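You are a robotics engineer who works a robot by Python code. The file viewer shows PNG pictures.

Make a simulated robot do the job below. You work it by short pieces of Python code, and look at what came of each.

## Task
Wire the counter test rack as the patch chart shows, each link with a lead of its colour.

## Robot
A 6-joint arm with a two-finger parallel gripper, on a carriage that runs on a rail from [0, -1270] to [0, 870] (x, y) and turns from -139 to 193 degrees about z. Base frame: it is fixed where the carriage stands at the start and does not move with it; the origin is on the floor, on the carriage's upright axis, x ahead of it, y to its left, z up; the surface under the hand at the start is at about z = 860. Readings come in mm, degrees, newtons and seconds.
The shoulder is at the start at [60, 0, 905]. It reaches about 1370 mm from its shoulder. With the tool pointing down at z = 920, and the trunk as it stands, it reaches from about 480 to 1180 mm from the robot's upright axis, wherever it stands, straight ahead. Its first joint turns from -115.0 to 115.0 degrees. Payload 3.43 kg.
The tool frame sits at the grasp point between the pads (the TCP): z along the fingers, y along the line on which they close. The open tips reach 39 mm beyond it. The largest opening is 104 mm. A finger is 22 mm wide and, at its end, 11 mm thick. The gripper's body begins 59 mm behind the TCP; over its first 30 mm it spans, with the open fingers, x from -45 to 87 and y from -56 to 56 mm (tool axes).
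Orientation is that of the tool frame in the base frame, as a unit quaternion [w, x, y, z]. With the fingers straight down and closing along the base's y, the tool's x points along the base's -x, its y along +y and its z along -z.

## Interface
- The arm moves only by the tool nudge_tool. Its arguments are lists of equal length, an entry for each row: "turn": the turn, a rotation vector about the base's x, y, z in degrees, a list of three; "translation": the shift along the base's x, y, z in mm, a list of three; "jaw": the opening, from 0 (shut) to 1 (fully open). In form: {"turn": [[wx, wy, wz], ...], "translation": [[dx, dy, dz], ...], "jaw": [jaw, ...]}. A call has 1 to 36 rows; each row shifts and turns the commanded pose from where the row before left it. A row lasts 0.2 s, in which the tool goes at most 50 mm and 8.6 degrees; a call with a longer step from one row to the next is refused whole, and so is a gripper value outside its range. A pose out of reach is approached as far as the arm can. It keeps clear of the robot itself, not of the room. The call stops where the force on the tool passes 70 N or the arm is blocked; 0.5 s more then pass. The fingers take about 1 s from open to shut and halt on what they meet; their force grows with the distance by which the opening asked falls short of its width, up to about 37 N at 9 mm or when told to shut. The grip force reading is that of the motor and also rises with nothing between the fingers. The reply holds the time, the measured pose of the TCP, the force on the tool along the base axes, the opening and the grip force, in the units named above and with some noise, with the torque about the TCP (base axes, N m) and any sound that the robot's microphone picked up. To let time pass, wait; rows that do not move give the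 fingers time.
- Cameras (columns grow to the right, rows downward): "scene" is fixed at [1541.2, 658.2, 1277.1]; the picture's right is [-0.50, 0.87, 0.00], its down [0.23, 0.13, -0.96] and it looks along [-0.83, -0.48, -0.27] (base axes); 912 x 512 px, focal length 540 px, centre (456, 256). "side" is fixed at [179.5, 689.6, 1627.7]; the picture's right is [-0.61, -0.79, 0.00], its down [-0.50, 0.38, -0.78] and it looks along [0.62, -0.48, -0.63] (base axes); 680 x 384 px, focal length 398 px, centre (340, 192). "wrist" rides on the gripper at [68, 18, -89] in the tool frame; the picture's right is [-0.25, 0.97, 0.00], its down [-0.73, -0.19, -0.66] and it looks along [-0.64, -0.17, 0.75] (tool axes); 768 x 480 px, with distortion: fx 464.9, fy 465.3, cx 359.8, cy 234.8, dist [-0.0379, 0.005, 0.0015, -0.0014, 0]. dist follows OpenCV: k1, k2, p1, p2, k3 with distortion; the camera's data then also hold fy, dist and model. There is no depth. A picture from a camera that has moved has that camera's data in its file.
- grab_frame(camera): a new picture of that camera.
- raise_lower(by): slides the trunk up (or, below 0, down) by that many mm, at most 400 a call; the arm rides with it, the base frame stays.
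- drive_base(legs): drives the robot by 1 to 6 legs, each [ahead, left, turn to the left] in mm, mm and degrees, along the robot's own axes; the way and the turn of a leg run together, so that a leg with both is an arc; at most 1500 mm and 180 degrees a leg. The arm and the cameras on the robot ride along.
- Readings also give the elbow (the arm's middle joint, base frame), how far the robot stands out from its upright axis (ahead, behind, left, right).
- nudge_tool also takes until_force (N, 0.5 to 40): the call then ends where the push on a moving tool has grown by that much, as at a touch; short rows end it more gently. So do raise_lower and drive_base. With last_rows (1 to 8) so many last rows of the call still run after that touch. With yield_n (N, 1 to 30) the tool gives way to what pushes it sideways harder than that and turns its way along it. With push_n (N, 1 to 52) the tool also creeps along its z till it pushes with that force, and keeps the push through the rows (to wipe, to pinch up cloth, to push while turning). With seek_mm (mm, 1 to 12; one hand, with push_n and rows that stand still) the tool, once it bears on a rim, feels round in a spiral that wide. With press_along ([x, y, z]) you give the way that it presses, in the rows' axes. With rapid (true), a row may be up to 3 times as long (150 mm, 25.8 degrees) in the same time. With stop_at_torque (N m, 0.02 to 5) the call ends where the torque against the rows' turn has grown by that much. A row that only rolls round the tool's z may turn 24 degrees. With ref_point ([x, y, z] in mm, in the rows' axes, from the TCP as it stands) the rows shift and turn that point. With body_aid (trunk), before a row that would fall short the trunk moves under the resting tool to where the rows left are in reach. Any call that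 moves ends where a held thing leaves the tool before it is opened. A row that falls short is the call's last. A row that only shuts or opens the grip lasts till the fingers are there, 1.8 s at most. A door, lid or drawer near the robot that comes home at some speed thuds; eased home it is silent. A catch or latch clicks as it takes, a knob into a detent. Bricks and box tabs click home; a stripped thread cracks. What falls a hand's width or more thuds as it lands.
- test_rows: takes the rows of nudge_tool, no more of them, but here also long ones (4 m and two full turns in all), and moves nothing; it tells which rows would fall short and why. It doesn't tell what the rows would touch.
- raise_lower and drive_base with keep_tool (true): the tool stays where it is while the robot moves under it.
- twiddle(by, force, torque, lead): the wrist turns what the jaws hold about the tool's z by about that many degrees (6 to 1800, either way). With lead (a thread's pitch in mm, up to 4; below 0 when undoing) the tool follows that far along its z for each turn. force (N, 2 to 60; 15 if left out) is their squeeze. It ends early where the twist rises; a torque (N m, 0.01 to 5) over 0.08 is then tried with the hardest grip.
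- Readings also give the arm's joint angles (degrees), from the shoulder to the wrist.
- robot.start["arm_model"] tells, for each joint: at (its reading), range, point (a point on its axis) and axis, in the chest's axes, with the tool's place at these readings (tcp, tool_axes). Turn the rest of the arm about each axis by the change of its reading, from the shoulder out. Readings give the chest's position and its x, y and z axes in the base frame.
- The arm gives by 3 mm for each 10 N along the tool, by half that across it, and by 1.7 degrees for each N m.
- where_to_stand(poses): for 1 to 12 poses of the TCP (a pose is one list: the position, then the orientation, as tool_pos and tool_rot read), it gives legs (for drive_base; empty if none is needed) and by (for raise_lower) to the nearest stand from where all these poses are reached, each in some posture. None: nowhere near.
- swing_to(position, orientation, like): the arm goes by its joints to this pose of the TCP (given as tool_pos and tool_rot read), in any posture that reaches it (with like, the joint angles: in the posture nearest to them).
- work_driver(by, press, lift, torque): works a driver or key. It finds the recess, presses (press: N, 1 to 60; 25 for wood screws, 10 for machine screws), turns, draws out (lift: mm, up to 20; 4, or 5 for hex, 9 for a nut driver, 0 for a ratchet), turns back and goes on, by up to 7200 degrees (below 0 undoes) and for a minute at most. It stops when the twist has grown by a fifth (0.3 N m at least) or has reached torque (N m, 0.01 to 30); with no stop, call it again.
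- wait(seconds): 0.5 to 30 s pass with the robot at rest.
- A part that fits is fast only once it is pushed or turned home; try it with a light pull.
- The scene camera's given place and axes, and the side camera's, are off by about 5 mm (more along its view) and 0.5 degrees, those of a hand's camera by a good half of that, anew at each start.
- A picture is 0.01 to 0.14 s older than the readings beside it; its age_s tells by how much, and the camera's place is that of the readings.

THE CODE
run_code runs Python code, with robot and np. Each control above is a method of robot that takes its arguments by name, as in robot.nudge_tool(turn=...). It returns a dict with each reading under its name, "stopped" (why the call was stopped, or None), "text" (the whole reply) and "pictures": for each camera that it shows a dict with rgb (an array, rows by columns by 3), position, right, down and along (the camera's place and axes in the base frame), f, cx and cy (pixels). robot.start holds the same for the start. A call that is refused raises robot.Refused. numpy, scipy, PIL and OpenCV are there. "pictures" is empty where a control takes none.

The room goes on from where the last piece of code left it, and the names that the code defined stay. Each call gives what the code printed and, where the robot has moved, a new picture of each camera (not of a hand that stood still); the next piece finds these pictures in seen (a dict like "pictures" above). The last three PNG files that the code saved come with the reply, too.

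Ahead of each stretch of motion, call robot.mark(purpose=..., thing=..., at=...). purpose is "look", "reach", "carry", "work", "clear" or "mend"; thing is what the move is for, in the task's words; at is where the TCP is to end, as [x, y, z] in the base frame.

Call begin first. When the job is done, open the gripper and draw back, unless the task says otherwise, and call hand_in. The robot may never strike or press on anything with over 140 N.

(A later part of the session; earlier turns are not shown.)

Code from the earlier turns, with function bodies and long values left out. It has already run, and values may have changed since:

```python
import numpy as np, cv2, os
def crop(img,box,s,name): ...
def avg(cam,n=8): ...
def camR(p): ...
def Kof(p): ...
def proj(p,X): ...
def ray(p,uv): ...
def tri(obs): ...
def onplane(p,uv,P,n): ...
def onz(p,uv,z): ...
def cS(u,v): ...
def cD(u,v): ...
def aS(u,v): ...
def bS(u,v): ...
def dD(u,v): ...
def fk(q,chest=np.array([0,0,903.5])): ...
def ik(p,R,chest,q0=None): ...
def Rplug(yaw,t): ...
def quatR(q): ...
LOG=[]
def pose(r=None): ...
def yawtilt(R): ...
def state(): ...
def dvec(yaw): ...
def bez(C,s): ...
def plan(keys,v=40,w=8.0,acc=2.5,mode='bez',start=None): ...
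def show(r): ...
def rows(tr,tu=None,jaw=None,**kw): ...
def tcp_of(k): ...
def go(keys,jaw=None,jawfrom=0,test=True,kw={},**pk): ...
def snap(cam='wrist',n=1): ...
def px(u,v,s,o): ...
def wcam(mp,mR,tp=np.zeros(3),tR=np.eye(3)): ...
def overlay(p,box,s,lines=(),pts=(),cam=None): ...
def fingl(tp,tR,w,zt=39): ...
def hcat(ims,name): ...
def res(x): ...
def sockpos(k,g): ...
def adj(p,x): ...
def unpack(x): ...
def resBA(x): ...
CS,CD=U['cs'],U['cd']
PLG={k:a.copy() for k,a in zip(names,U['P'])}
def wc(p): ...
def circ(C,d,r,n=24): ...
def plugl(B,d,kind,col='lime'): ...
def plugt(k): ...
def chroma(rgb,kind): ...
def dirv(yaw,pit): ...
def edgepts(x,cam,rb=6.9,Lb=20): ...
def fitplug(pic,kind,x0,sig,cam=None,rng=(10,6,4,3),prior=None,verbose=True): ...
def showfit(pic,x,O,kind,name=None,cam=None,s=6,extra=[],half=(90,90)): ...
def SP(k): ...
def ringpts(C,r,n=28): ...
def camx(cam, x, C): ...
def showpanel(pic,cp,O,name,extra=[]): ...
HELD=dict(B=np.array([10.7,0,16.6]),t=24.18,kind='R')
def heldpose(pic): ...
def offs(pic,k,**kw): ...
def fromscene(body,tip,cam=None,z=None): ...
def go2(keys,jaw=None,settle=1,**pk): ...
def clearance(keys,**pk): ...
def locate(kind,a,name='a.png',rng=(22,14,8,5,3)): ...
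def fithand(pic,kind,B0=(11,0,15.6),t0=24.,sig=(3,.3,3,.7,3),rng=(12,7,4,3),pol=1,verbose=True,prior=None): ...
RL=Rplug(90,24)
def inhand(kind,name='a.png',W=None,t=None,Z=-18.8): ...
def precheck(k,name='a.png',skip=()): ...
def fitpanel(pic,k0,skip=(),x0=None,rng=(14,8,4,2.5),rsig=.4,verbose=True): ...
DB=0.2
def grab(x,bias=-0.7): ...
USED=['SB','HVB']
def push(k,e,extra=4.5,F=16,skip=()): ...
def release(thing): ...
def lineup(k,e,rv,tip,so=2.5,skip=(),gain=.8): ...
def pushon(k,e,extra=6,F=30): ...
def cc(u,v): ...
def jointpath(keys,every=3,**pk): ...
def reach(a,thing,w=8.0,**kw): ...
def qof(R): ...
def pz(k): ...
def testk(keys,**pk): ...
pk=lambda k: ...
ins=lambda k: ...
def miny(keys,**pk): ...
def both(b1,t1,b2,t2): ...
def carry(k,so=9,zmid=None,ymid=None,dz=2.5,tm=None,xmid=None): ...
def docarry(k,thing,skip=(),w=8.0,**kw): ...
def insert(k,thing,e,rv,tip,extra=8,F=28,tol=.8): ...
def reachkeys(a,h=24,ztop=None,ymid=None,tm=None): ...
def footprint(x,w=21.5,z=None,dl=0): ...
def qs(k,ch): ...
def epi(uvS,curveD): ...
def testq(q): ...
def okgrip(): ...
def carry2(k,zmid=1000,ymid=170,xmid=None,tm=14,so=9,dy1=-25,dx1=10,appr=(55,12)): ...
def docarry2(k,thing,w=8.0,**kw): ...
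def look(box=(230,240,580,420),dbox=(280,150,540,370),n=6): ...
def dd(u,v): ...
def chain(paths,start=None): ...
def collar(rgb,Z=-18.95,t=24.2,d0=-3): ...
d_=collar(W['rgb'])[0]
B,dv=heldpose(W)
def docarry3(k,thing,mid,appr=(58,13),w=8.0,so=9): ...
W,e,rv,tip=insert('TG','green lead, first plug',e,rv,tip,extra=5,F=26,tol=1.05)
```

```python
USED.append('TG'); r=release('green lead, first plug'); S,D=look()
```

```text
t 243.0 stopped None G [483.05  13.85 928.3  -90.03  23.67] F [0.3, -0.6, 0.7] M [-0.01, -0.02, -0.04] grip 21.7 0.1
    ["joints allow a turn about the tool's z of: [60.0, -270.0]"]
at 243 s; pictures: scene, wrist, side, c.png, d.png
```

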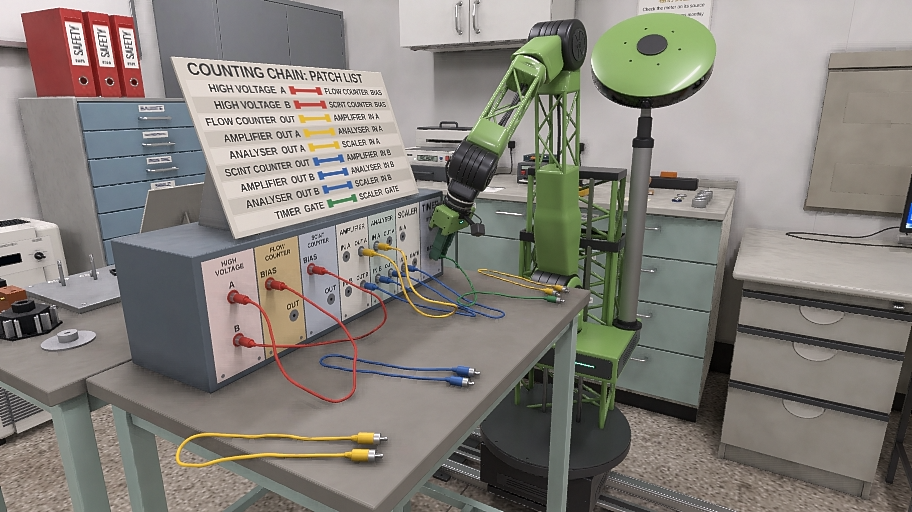

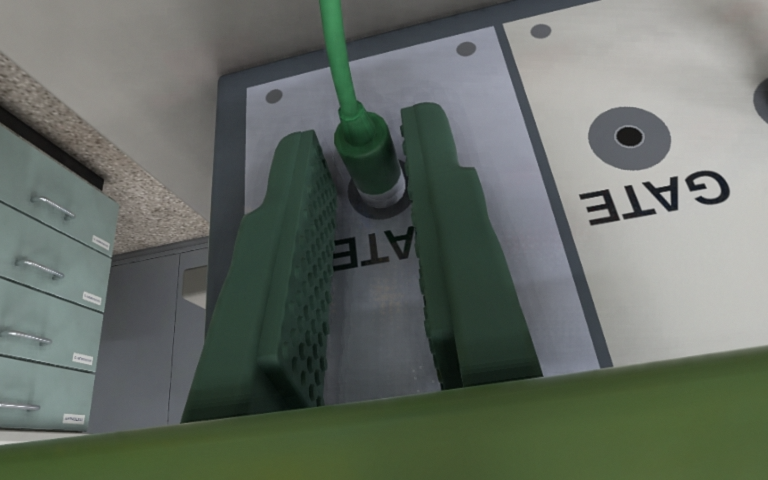

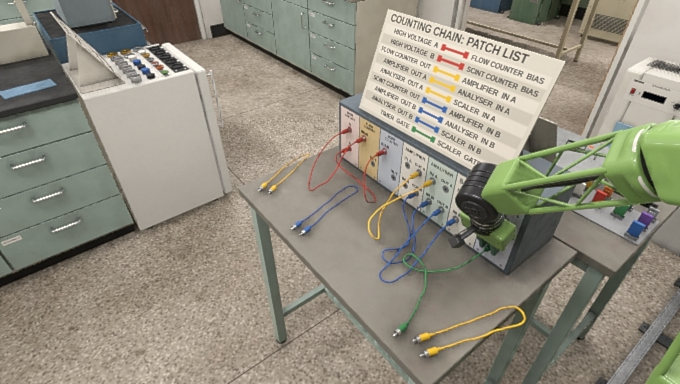

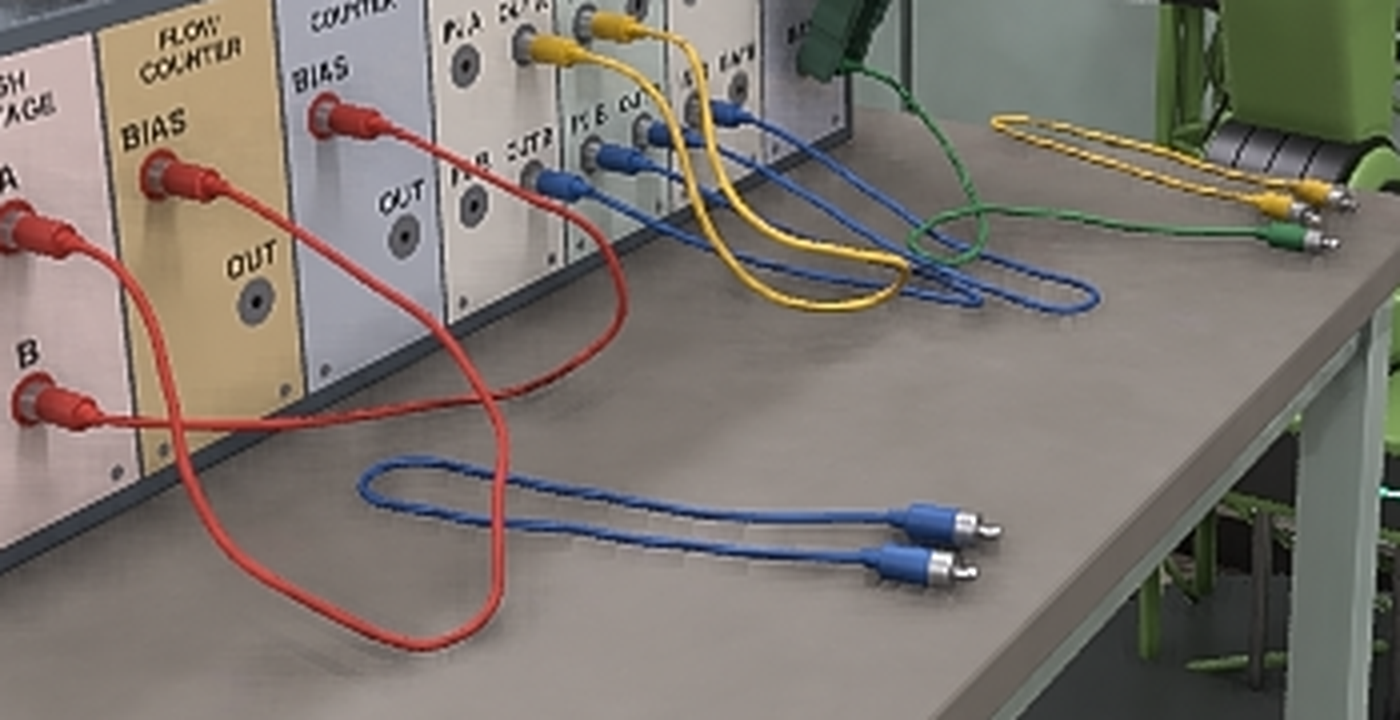

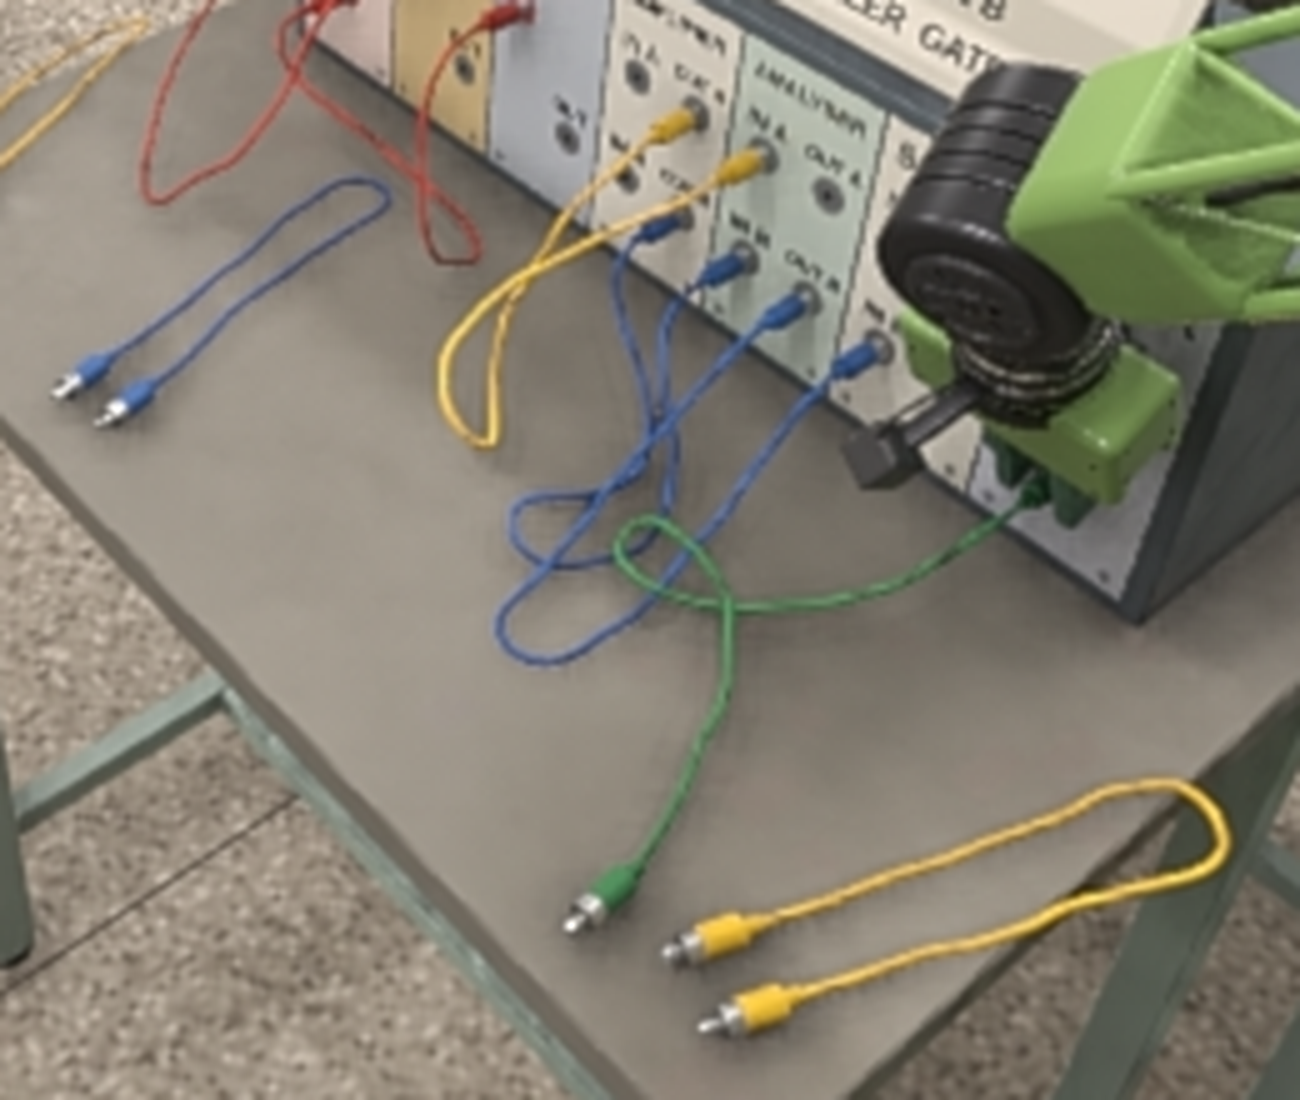

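```python
a=both((1287,237),(1338,243),(617,885),(568,930)); print(a)
k1=reachkeys(a,ztop=990,tm=14); print(np.round(k1)); print(miny(k1).round(0)); print(testk(k1))
k2=[[a[0]+5,a[1],980,a[2]-8,24],[550,230,1030,0,14],[553,90,950,-90,24],[553,32,927,-90,24]]
t,pts=chain([k1,k2]); print(t)
for i,p_ in enumerate(pts): print(i+1,p_)
for c_,d_ in [((910,240),(625,535)),((980,212),(728,605)),((1040,210),(725,690))]:
    print(tri([(CS,cc(*c_)),(CD,dd(*d_))]))
```

```text
[480.9  280.3   99.82] [478.86 277.37  94.47] z 865.8 [0.54, 0.54]
[479.88 278.83  96.34]
[[ 483.   34.  983.  -90.   24.]
 [ 483.  144. 1015.  -71.   14.]
 [ 481.  284. 1000.   59.   14.]
 [ 482.  264.  950.   96.   24.]
 [ 480.  274.  890.   96.   24.]]
[ -9.  -6.   8.  31.  46.  59.  71.  80.  88.  96. 105. 113. 116. 117. 118. 119. 119. 119. 119. 118. 118. 117. 117. 116. 115. 114. 115. 116.]
would fall short: row 7, 8, 9, 10, 11, 12, 13, 14, 15, 16, 17, 18, 19, 20, 21, 22, 23, 24 (row 7: the arm would meet the robot's body; short by 9.0 mm and 4.0 degrees; another posture of the arm reaches the last pose; with body_aid the robot looks for a place from which the rows are in reach)
would fall short: row 4, 5, 6, 7, 8, 9, 10, 11, 12, 13, 14, 15, 16, 17, 18, 19, 20, 21, 22 (row 4: the arm would meet the robot's body; short by 9.0 mm and 4.0 degrees; another posture of the arm reaches the last pose; with body_aid the robot looks for a place from which the rows are in reach)
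1 [483.  17. 935. -90.  24.]
2 [483.  58. 970. -80.  22.]
3 [483.  94. 982. -64.  20.]
4 [483. 123. 988. -48.  19.]
5 [482. 148. 990. -33.  18.]
6 [482. 171. 990. -17.  18.]
7 [482. 191. 988.  -1.  18.]
8 [482. 209. 985.  14.  18.]
9 [482. 225. 979.  30.  18.]
10 [482. 239. 972.  45.  19.]
11 [481. 252. 962.  61.  20.]
12 [481. 262. 947.  77.  21.]
13 [481. 270. 918.  92.  23.]
14 [480. 274. 890.  96.  24.]
15 [481. 274. 897.  95.  24.]
16 [489. 270. 935.  83.  23.]
17 [498. 261. 956.  68.  22.]
18 [506. 249. 968.  53.  21.]
19 [514. 236. 976.  37.  21.]
20 [521. 221. 981.  22.  20.]
21 [528. 205. 982.   7.  20.]
22 [534. 187. 982.  -9.  20.]
23 [539. 168. 979. -24.  20.]
24 [543. 147. 973. -39.  21.]
25 [547. 123. 965. -55.  22.]
26 [550.  95. 955. -70.  22.]
27 [553.  58. 938. -85.  24.]
28 [553.  32. 927. -90.  24.]
(array([616.44, 140.02, 875.96]), [3.41, 2.79])
(array([550.17, 140.65, 875.53]), [0.25, 0.23])
(array([521.75, 168.03, 868.66]), [2.9, 2.71])
at 243 s; pictures: scene, wrist, side
```

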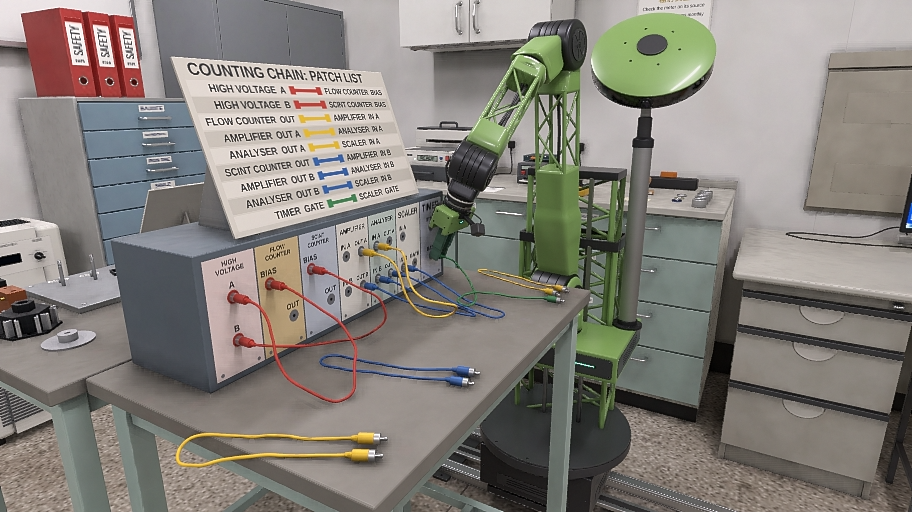

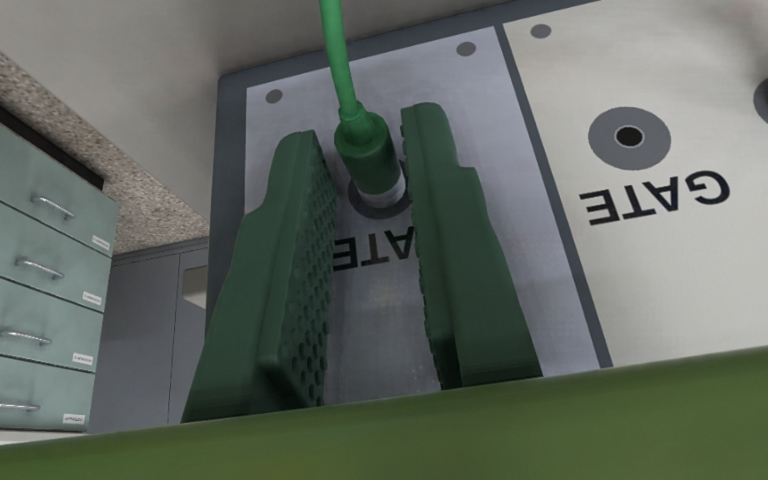

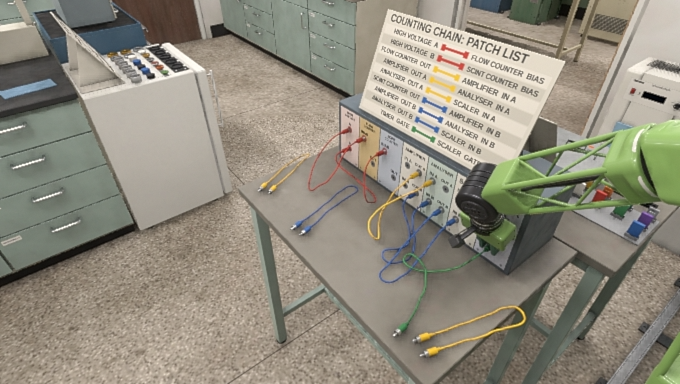

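```python
for tm in(0,-10,-20):
    k1=reachkeys(a,ztop=990,tm=tm); print(tm,miny(k1).min().round(0),testk(k1)[:200])
k1=reachkeys(a,ztop=990,tm=-10)
for tm in(14,0,-15):
    k2=[[a[0]+5,a[1],980,a[2]-8,24],[560,230,1030,0,tm],[553,90,950,-90,24],[553,32,927,-90,24]]
    print(tm,chain([k1,k2])[0][:200])
for nm in('Y3a','Y3b'):
    y_=PLG[nm]; k3=[[490,270,960,90,24],[y_[0],y_[1],900,y_[2],24],[y_[0],y_[1],866,y_[2],24]]
    print(nm,chain([k1,k3])[0][:400])
```

```text
0 -9.0 every row is in reach
-10 -9.0 every row is in reach
-20 -9.0 would fall short: row 19, 20, 21 (row 19: the arm would meet the robot's body; short by 3.0 mm and 3.0 degrees; another posture of the arm reaches the last pose; with body_aid the robot looks for a pl
14 every row is in reach
0 every row is in reach
-15 every row is in reach
Y3a every row is in reach
Y3b every row is in reach
at 243 s; pictures: scene, wrist, side
```

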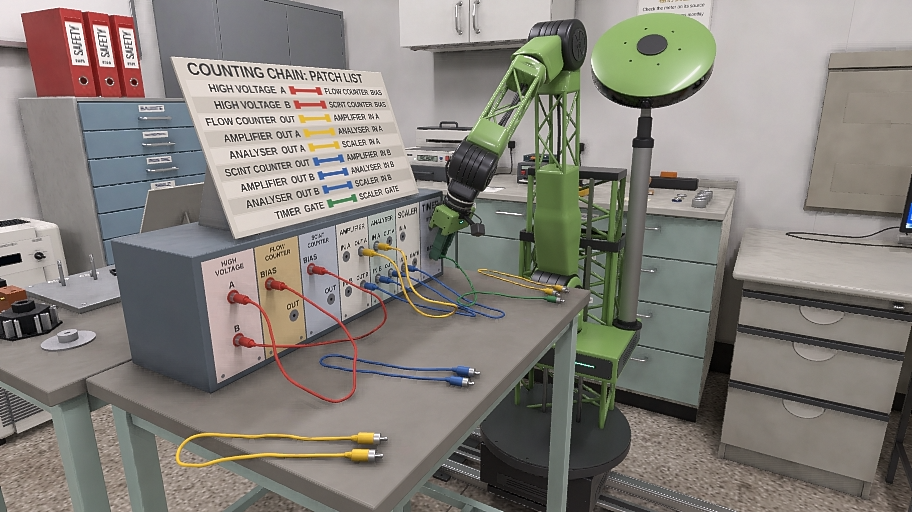

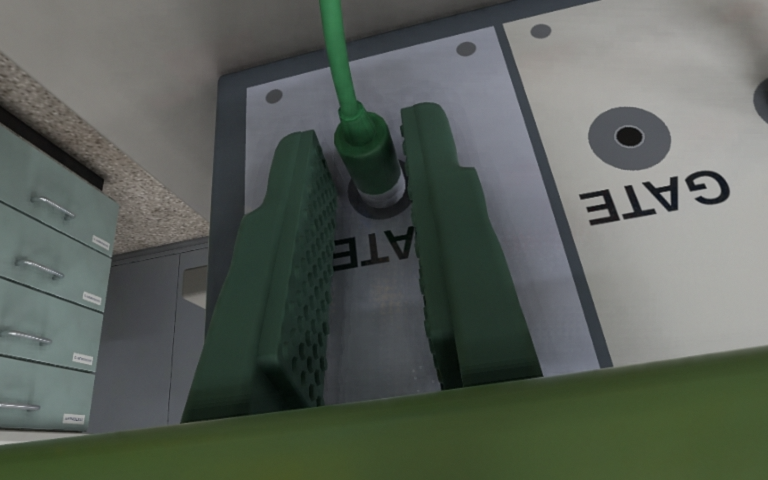

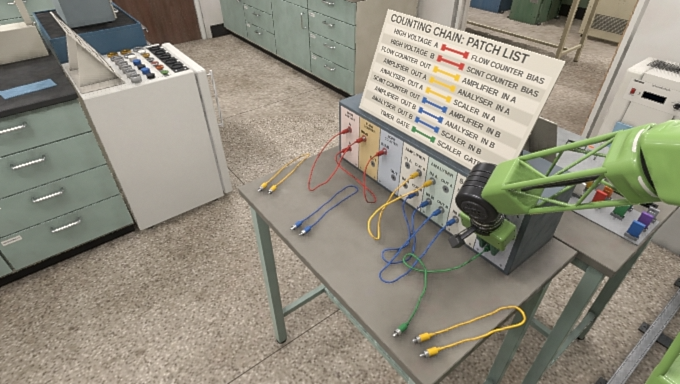

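```python
r=reach(a,'green lead, second plug',ztop=990,tm=-4); assert r is not None
W,x=locate('G',a)
overlay(W,(250,0,520,260),4,footprint(x),cam=wc(W)).save('b.png')
```

```text
28 rows; test: every row is in reach
t 249.2 stopped None G [479.55 276.01 888.17  96.04  24.11] F [0.9, -0.4, -1.0] M [-0.01, -0.02, 0.0] grip 21.7 0.1
    ["joints allow a turn about the tool's z of: [280.0, -50.0]"]
cmd [480.43 273.86 889.85  96.34  24.  ]
fit [480.25 280.7  867.21  93.31   1.28] sd [0.06 0.42 0.36 0.26 0.34] n 52 of 52 med res 0.225
at 249 s; pictures: scene, wrist, side, a.png, b.png
```

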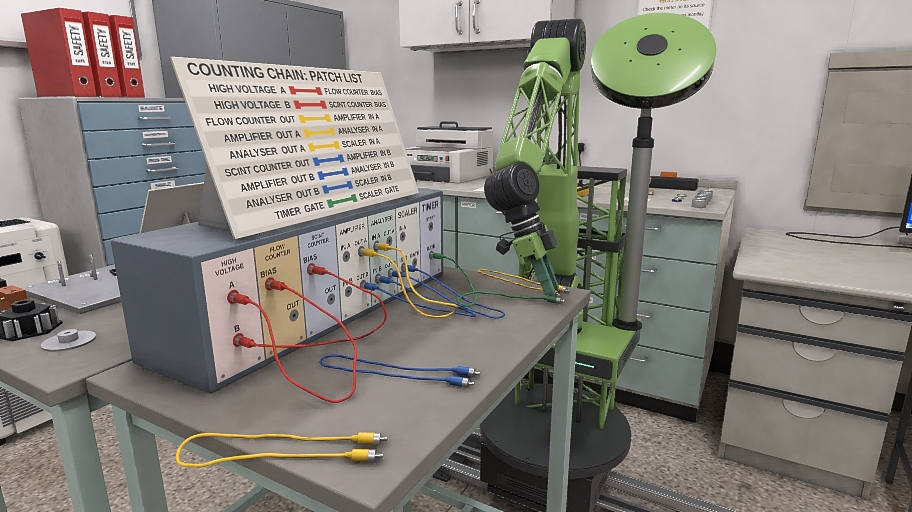

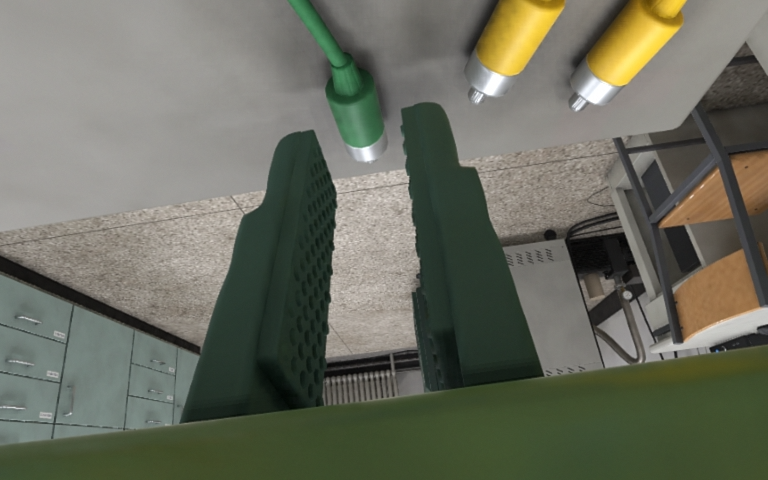

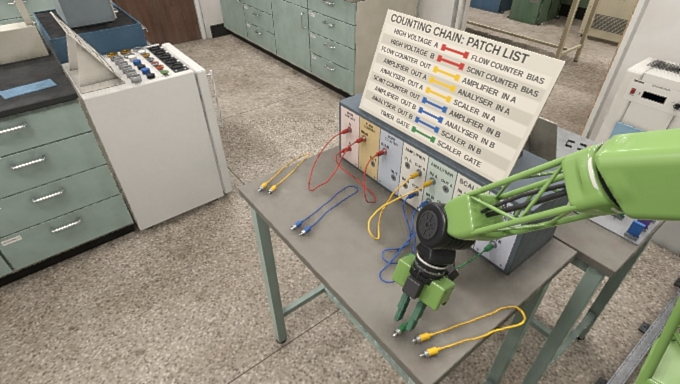

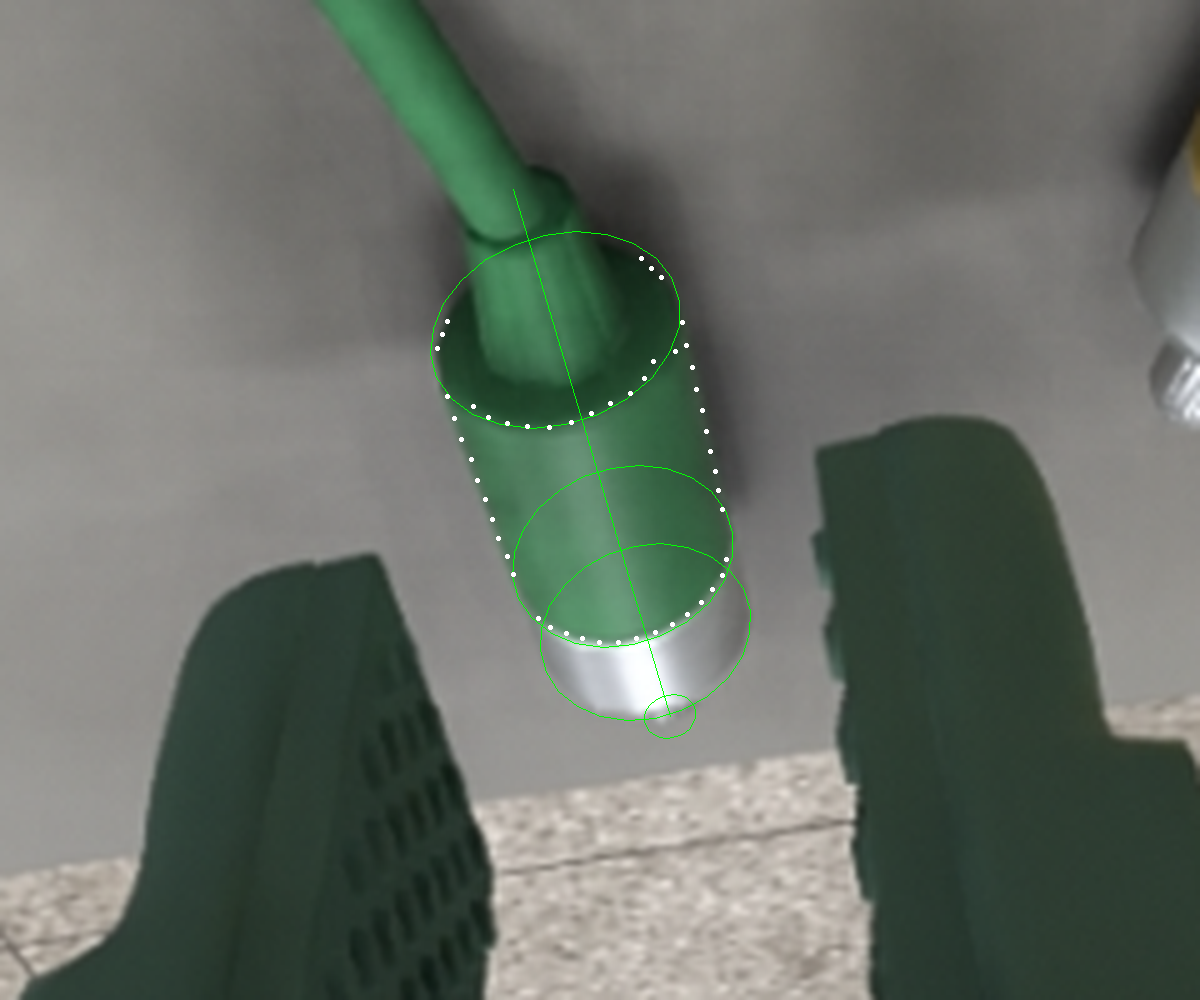

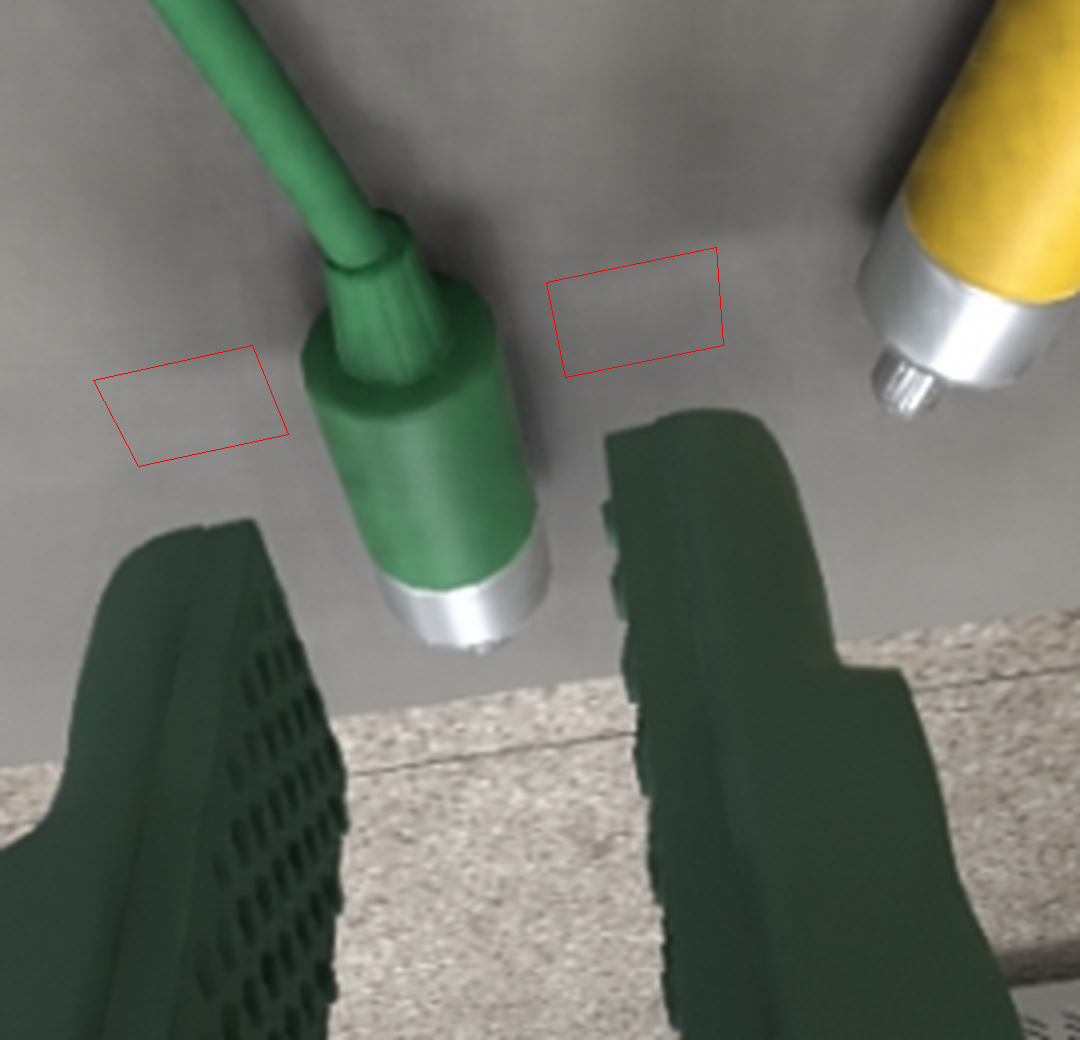

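```python
r=grab(x); W=snap('wrist',2); d_=collar(W['rgb'])[0]+.6; t_=yawtilt(W['tR'])[1]; print(d_,t_)
HELD.update(B=RL.T@np.array([-.05,d_,-18.95]),t=24.2,d=d_,kind='G',pic=W); print(okgrip())
B,dv=heldpose(W); overlay(W,(320,90,420,230),7,plugl(B,dv,'G'),cam=wc(W)).save('a.png')
```

```text
t 252.3 stopped None G [479.12 279.12 867.77  93.46  24.18] F [0.3, 0.6, 2.7] M [0.05, 0.0, -0.02] grip 13.8 36.4
    ["joints allow a turn about the tool's z of: [280.0, -50.0]", 'a touch in row 8; it went on from row 11']
-3.0600000000000924 24.175823818296575
[10.5   0.05 16.07] 24.2 -3.06
True
at 252 s; pictures: scene, wrist, side, a.png
```

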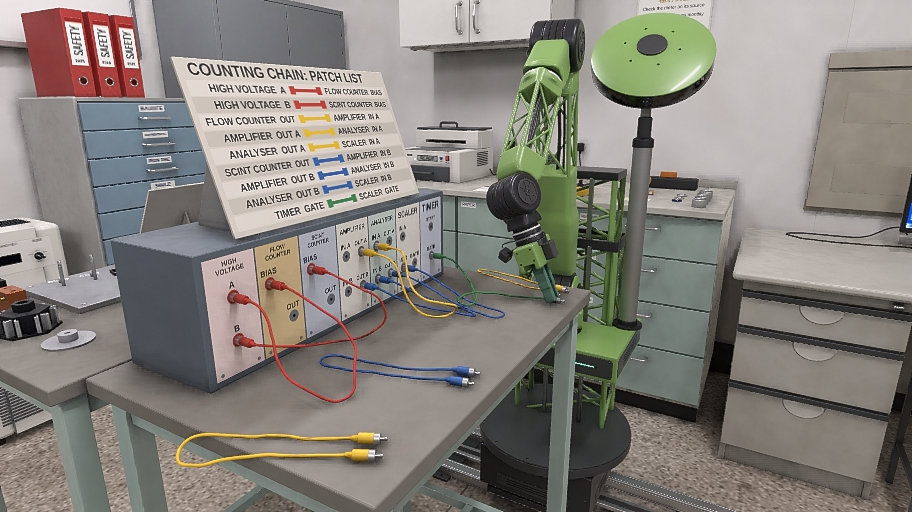

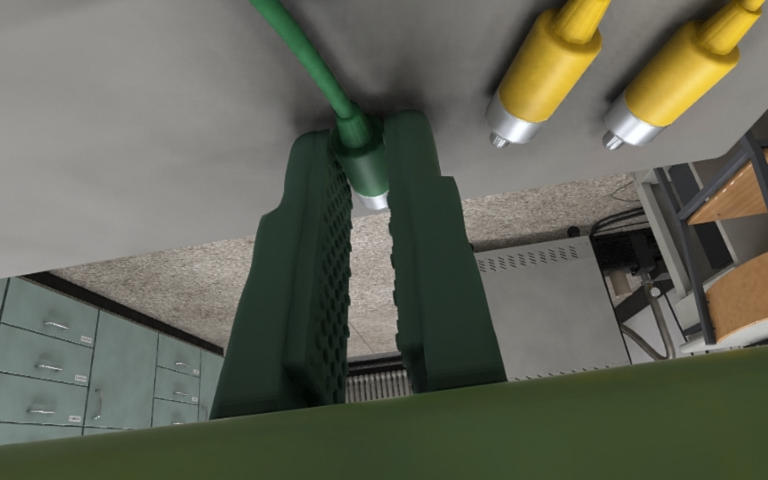

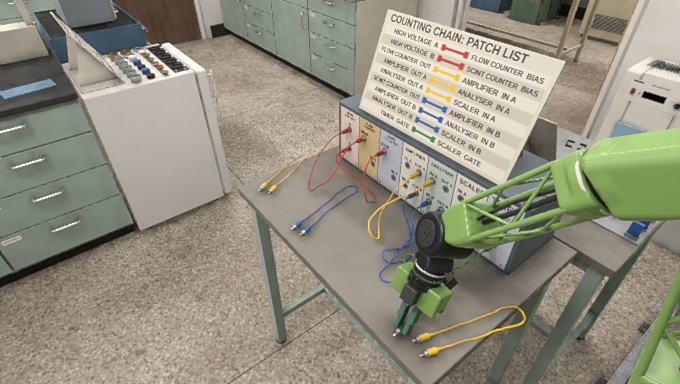

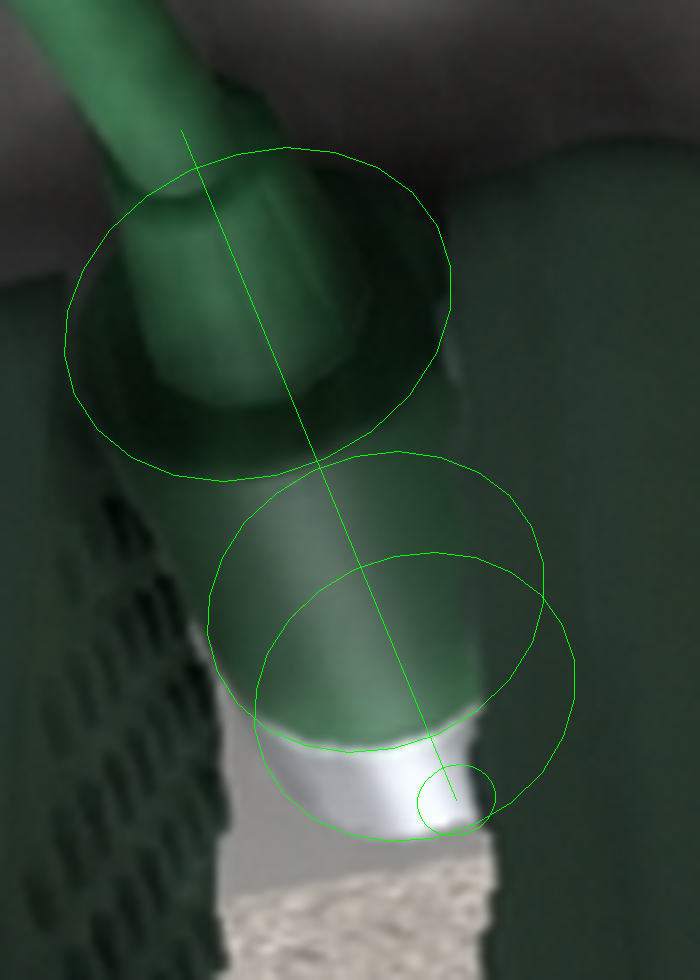

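```python
g=state()
W,e,rv,tip=docarry3('CG','green lead, second plug',[[g[0]+10,g[1]-5,985,g[3]-8,24],[570,225,1050,-5,8]],appr=(55,35))
```

```text
[120. 119. 119. 118. 118. 118. 119. 120. 121. 122. 122. 123. 123. 123. 122. 121. 115. 107.  99.  92.  86.  76.  65.  52.  33.  16.   9.]
26 rows; test: every row is in reach
t 258.1 stopped None G [553.62  32.83 924.77 -89.98  24.07] F [-0.1, -0.4, 0.5] M [0.01, 0.03, 0.03] grip 14.1 37.3
    ['mean force: [-0.04, -0.31, -0.16]', "joints allow a turn about the tool's z of: [60.0, -280.0]"]
cmd [553.31  32.3  926.62 -90.    24.2 ]
panel [-0.42  0.69  1.43  0.11 -0.05 -0.14] sd [0.06 0.18 0.07] CG:10/0.13 s4-:14/0.18 s5+:6/0.12 s6-:14/0.14 s6+:14/0.19
tip to socket [-0.75 -8.84  0.86] turn [-0.02  0.   -0.15]
cam in tool [ 67.53  18.   -89.6 ]
at 258 s; pictures: scene, wrist, side, a.png, b.png
```

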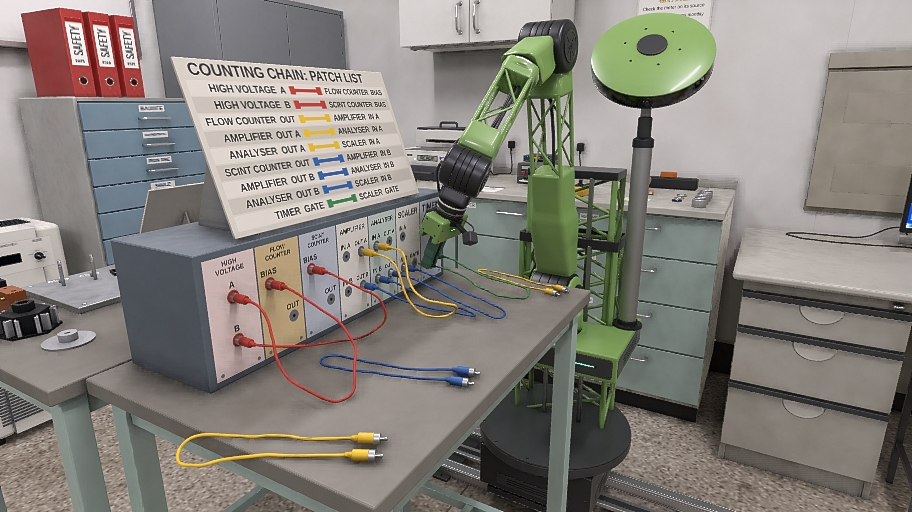

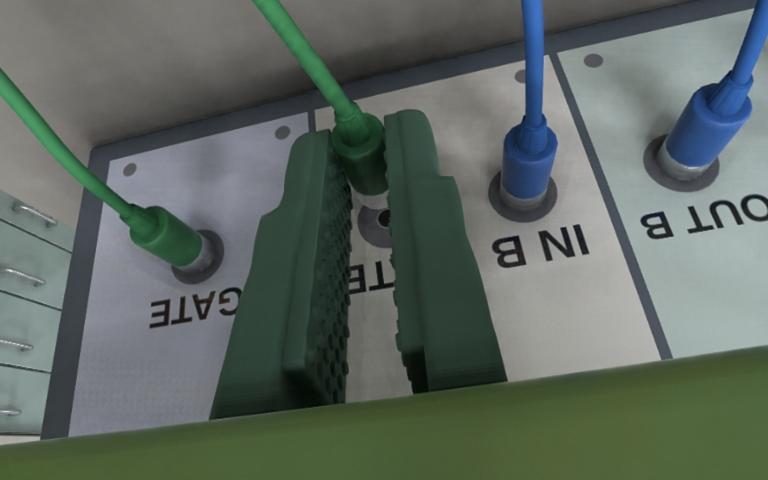

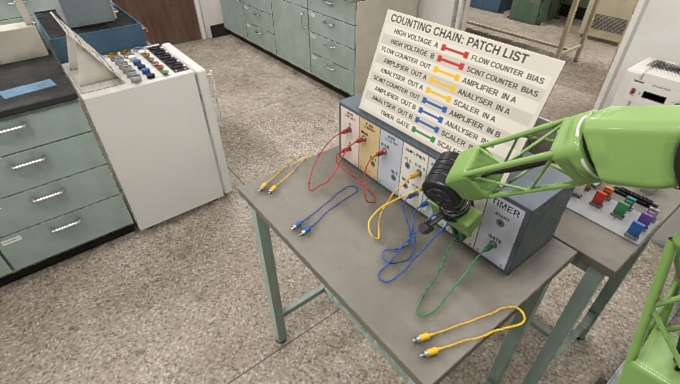

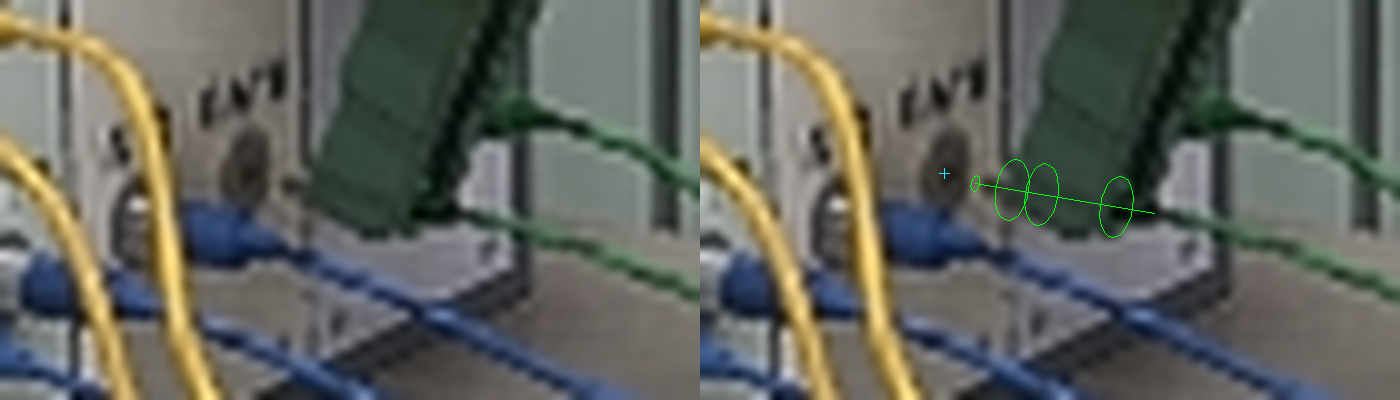

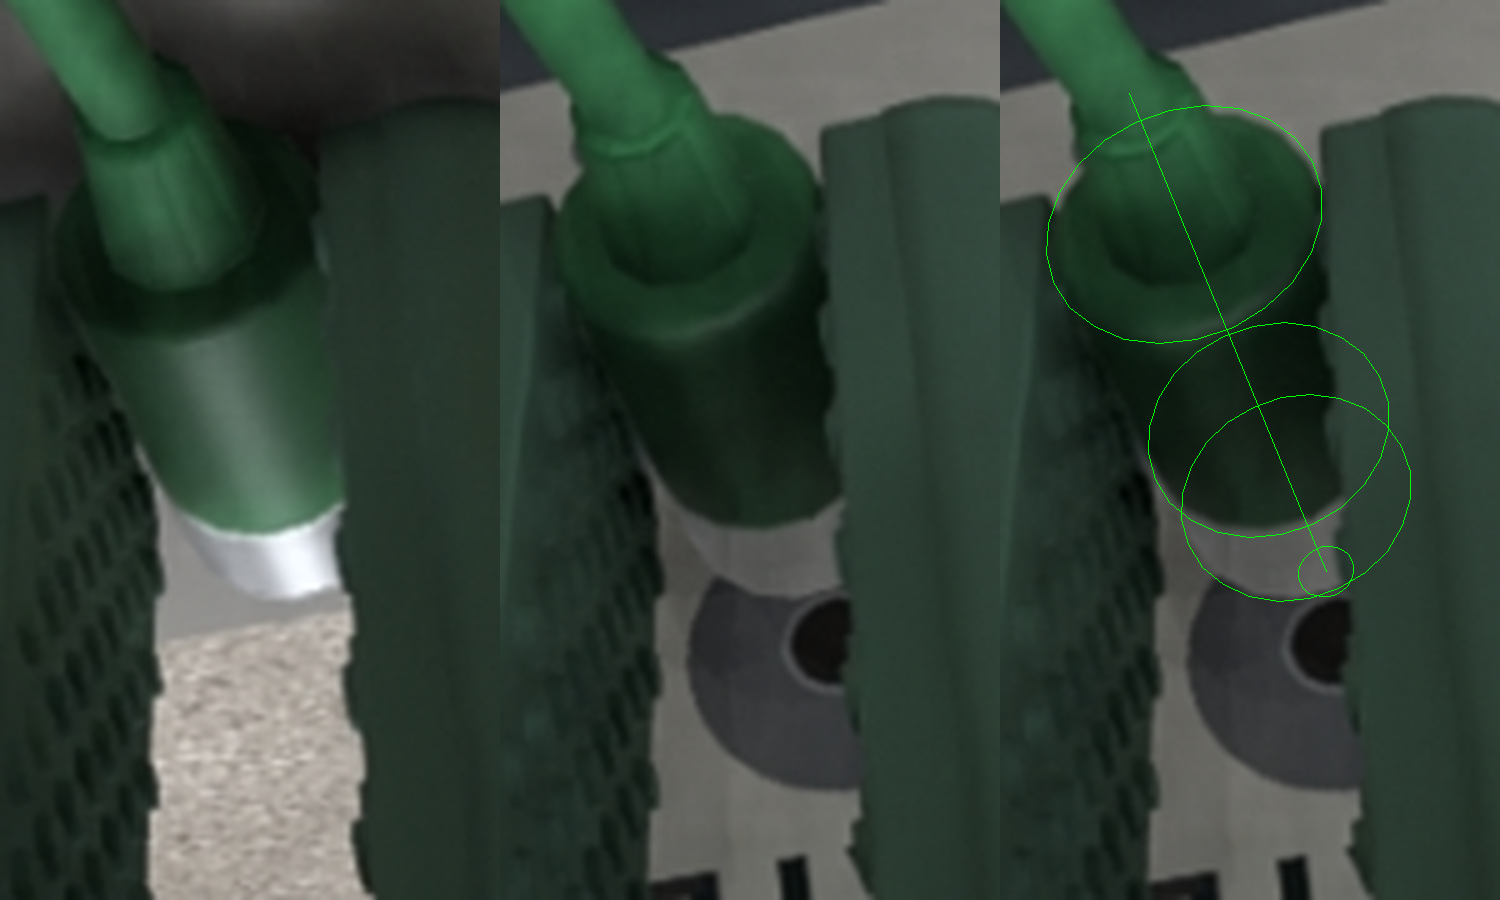

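```python
W,e,rv,tip=insert('CG','green lead, second plug',e,rv,tip,extra=5,F=26,tol=1.2)
```

```text
t 260.6 stopped None G [553.16  14.61 925.91 -90.05  23.49] F [-3.1, 21.4, -1.8] M [0.42, 0.06, -0.11] grip 14.1 36.7
    ["joints allow a turn about the tool's z of: [60.0, -270.0]", 'heard: snap']
panel [-0.3   0.59  1.39  0.92 -0.14  0.03] sd [0.13 0.71 0.08] s4-:14/0.22 s5+:8/0.14 s6-:14/0.11 s6+:14/0.16
tip to socket [-0.12  9.27  0.08] turn [ 0.21 -0.    0.07]
overshoot 5.728472023371953
at 261 s; pictures: scene, wrist, side, b.png
```

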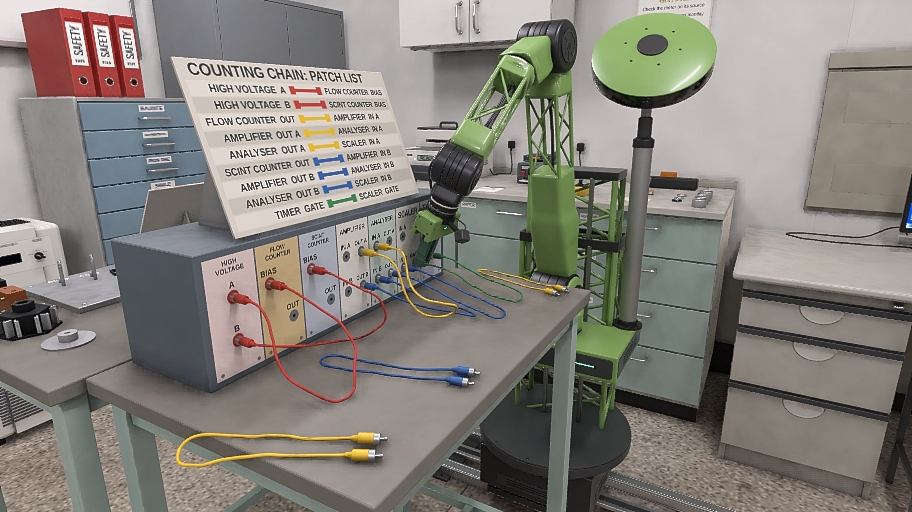

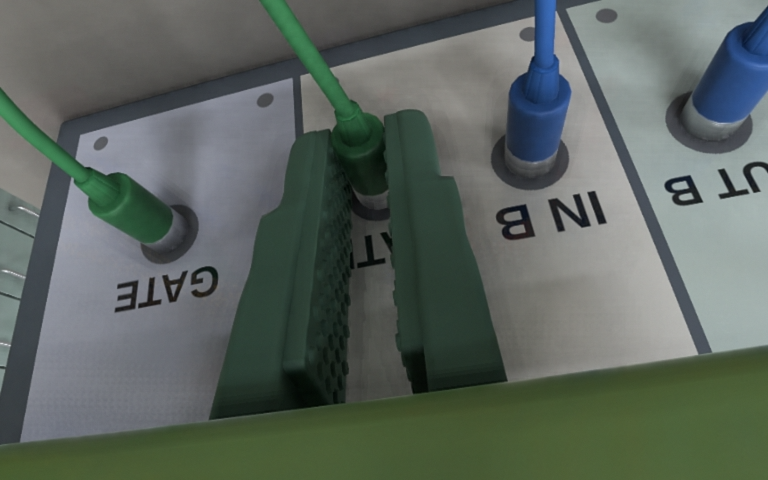

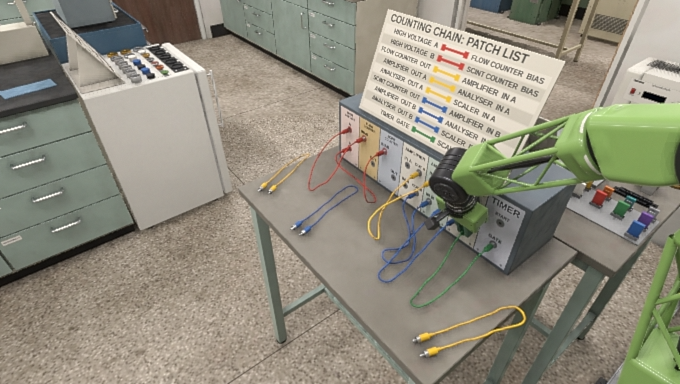

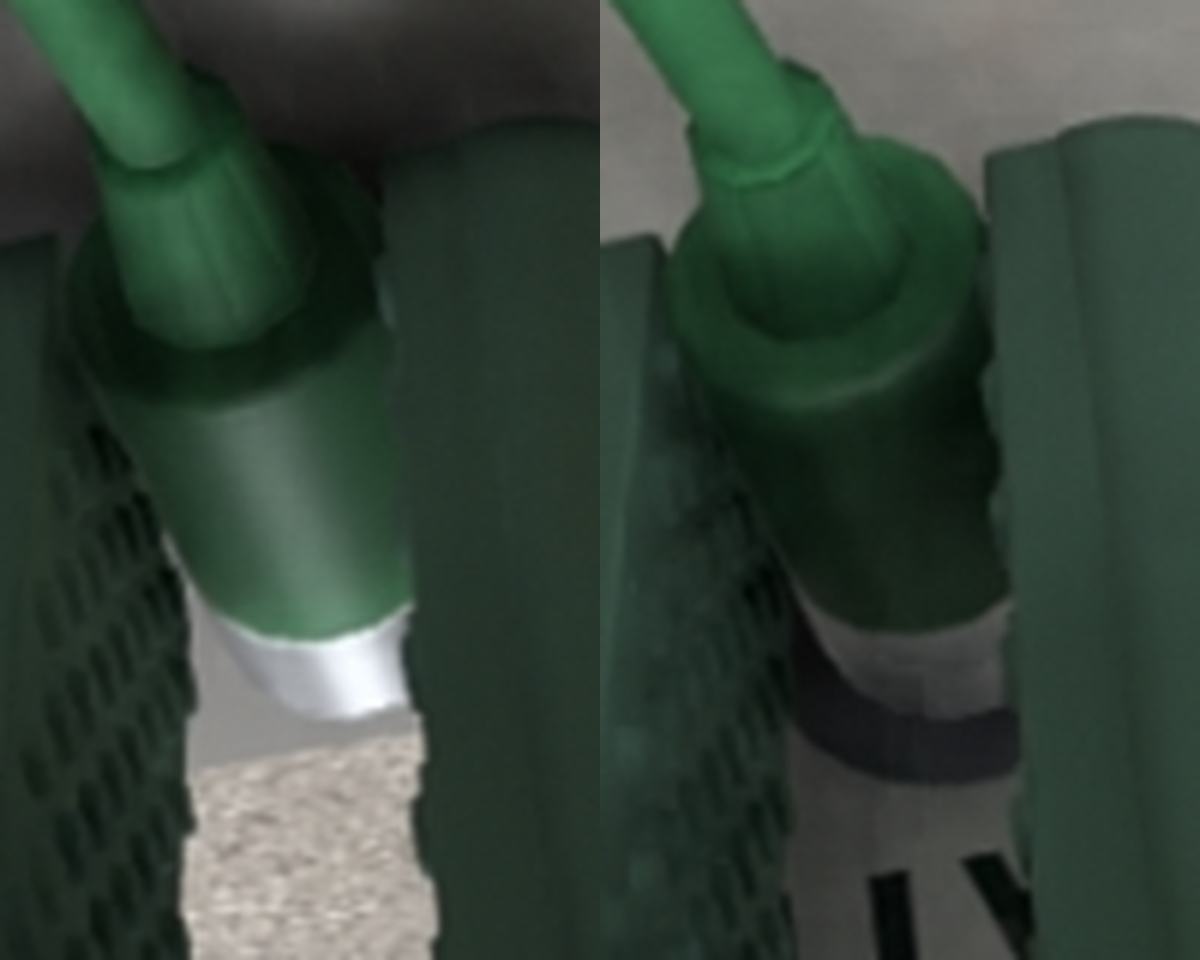

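```python
USED.append('CG'); r=release('green lead, second plug'); S,D=look()
a=PLG['Y3a'].copy()
for tm in(14,0,-10):
    k1=reachkeys(a,ztop=990,tm=tm); print(tm,miny(k1).min().round(0),testk(k1)[:200])
```

```text
t 261.6 stopped None G [553.15  14.82 925.67 -90.22  24.08] F [-0.6, 0.4, 0.6] M [0.02, 0.0, 0.01] grip 21.6 0.1
    ["joints allow a turn about the tool's z of: [60.0, -270.0]"]
14 -8.0 would fall short: row 12, 13, 14, 15, 16, 17, 18, 19, 20, 21, 22 (row 12: the arm would meet the robot's body; short by 11.0 mm and 7.0 degrees; another posture of the arm reaches the last pose; with 
0 -8.0 would fall short: row 17, 18, 19, 20, 21, 22 (row 17: the arm would meet the robot's body; short by 12.0 mm and 8.0 degrees; another posture of the arm reaches the last pose; with body_aid the robot l
-10 -8.0 would fall short: row 20, 21, 22 (row 20: the arm would meet the robot's body; short by 11.0 mm and 8.0 degrees; another posture of the arm reaches the last pose; with body_aid the robot looks for a p
at 262 s; pictures: scene, wrist, side, c.png, d.png
```

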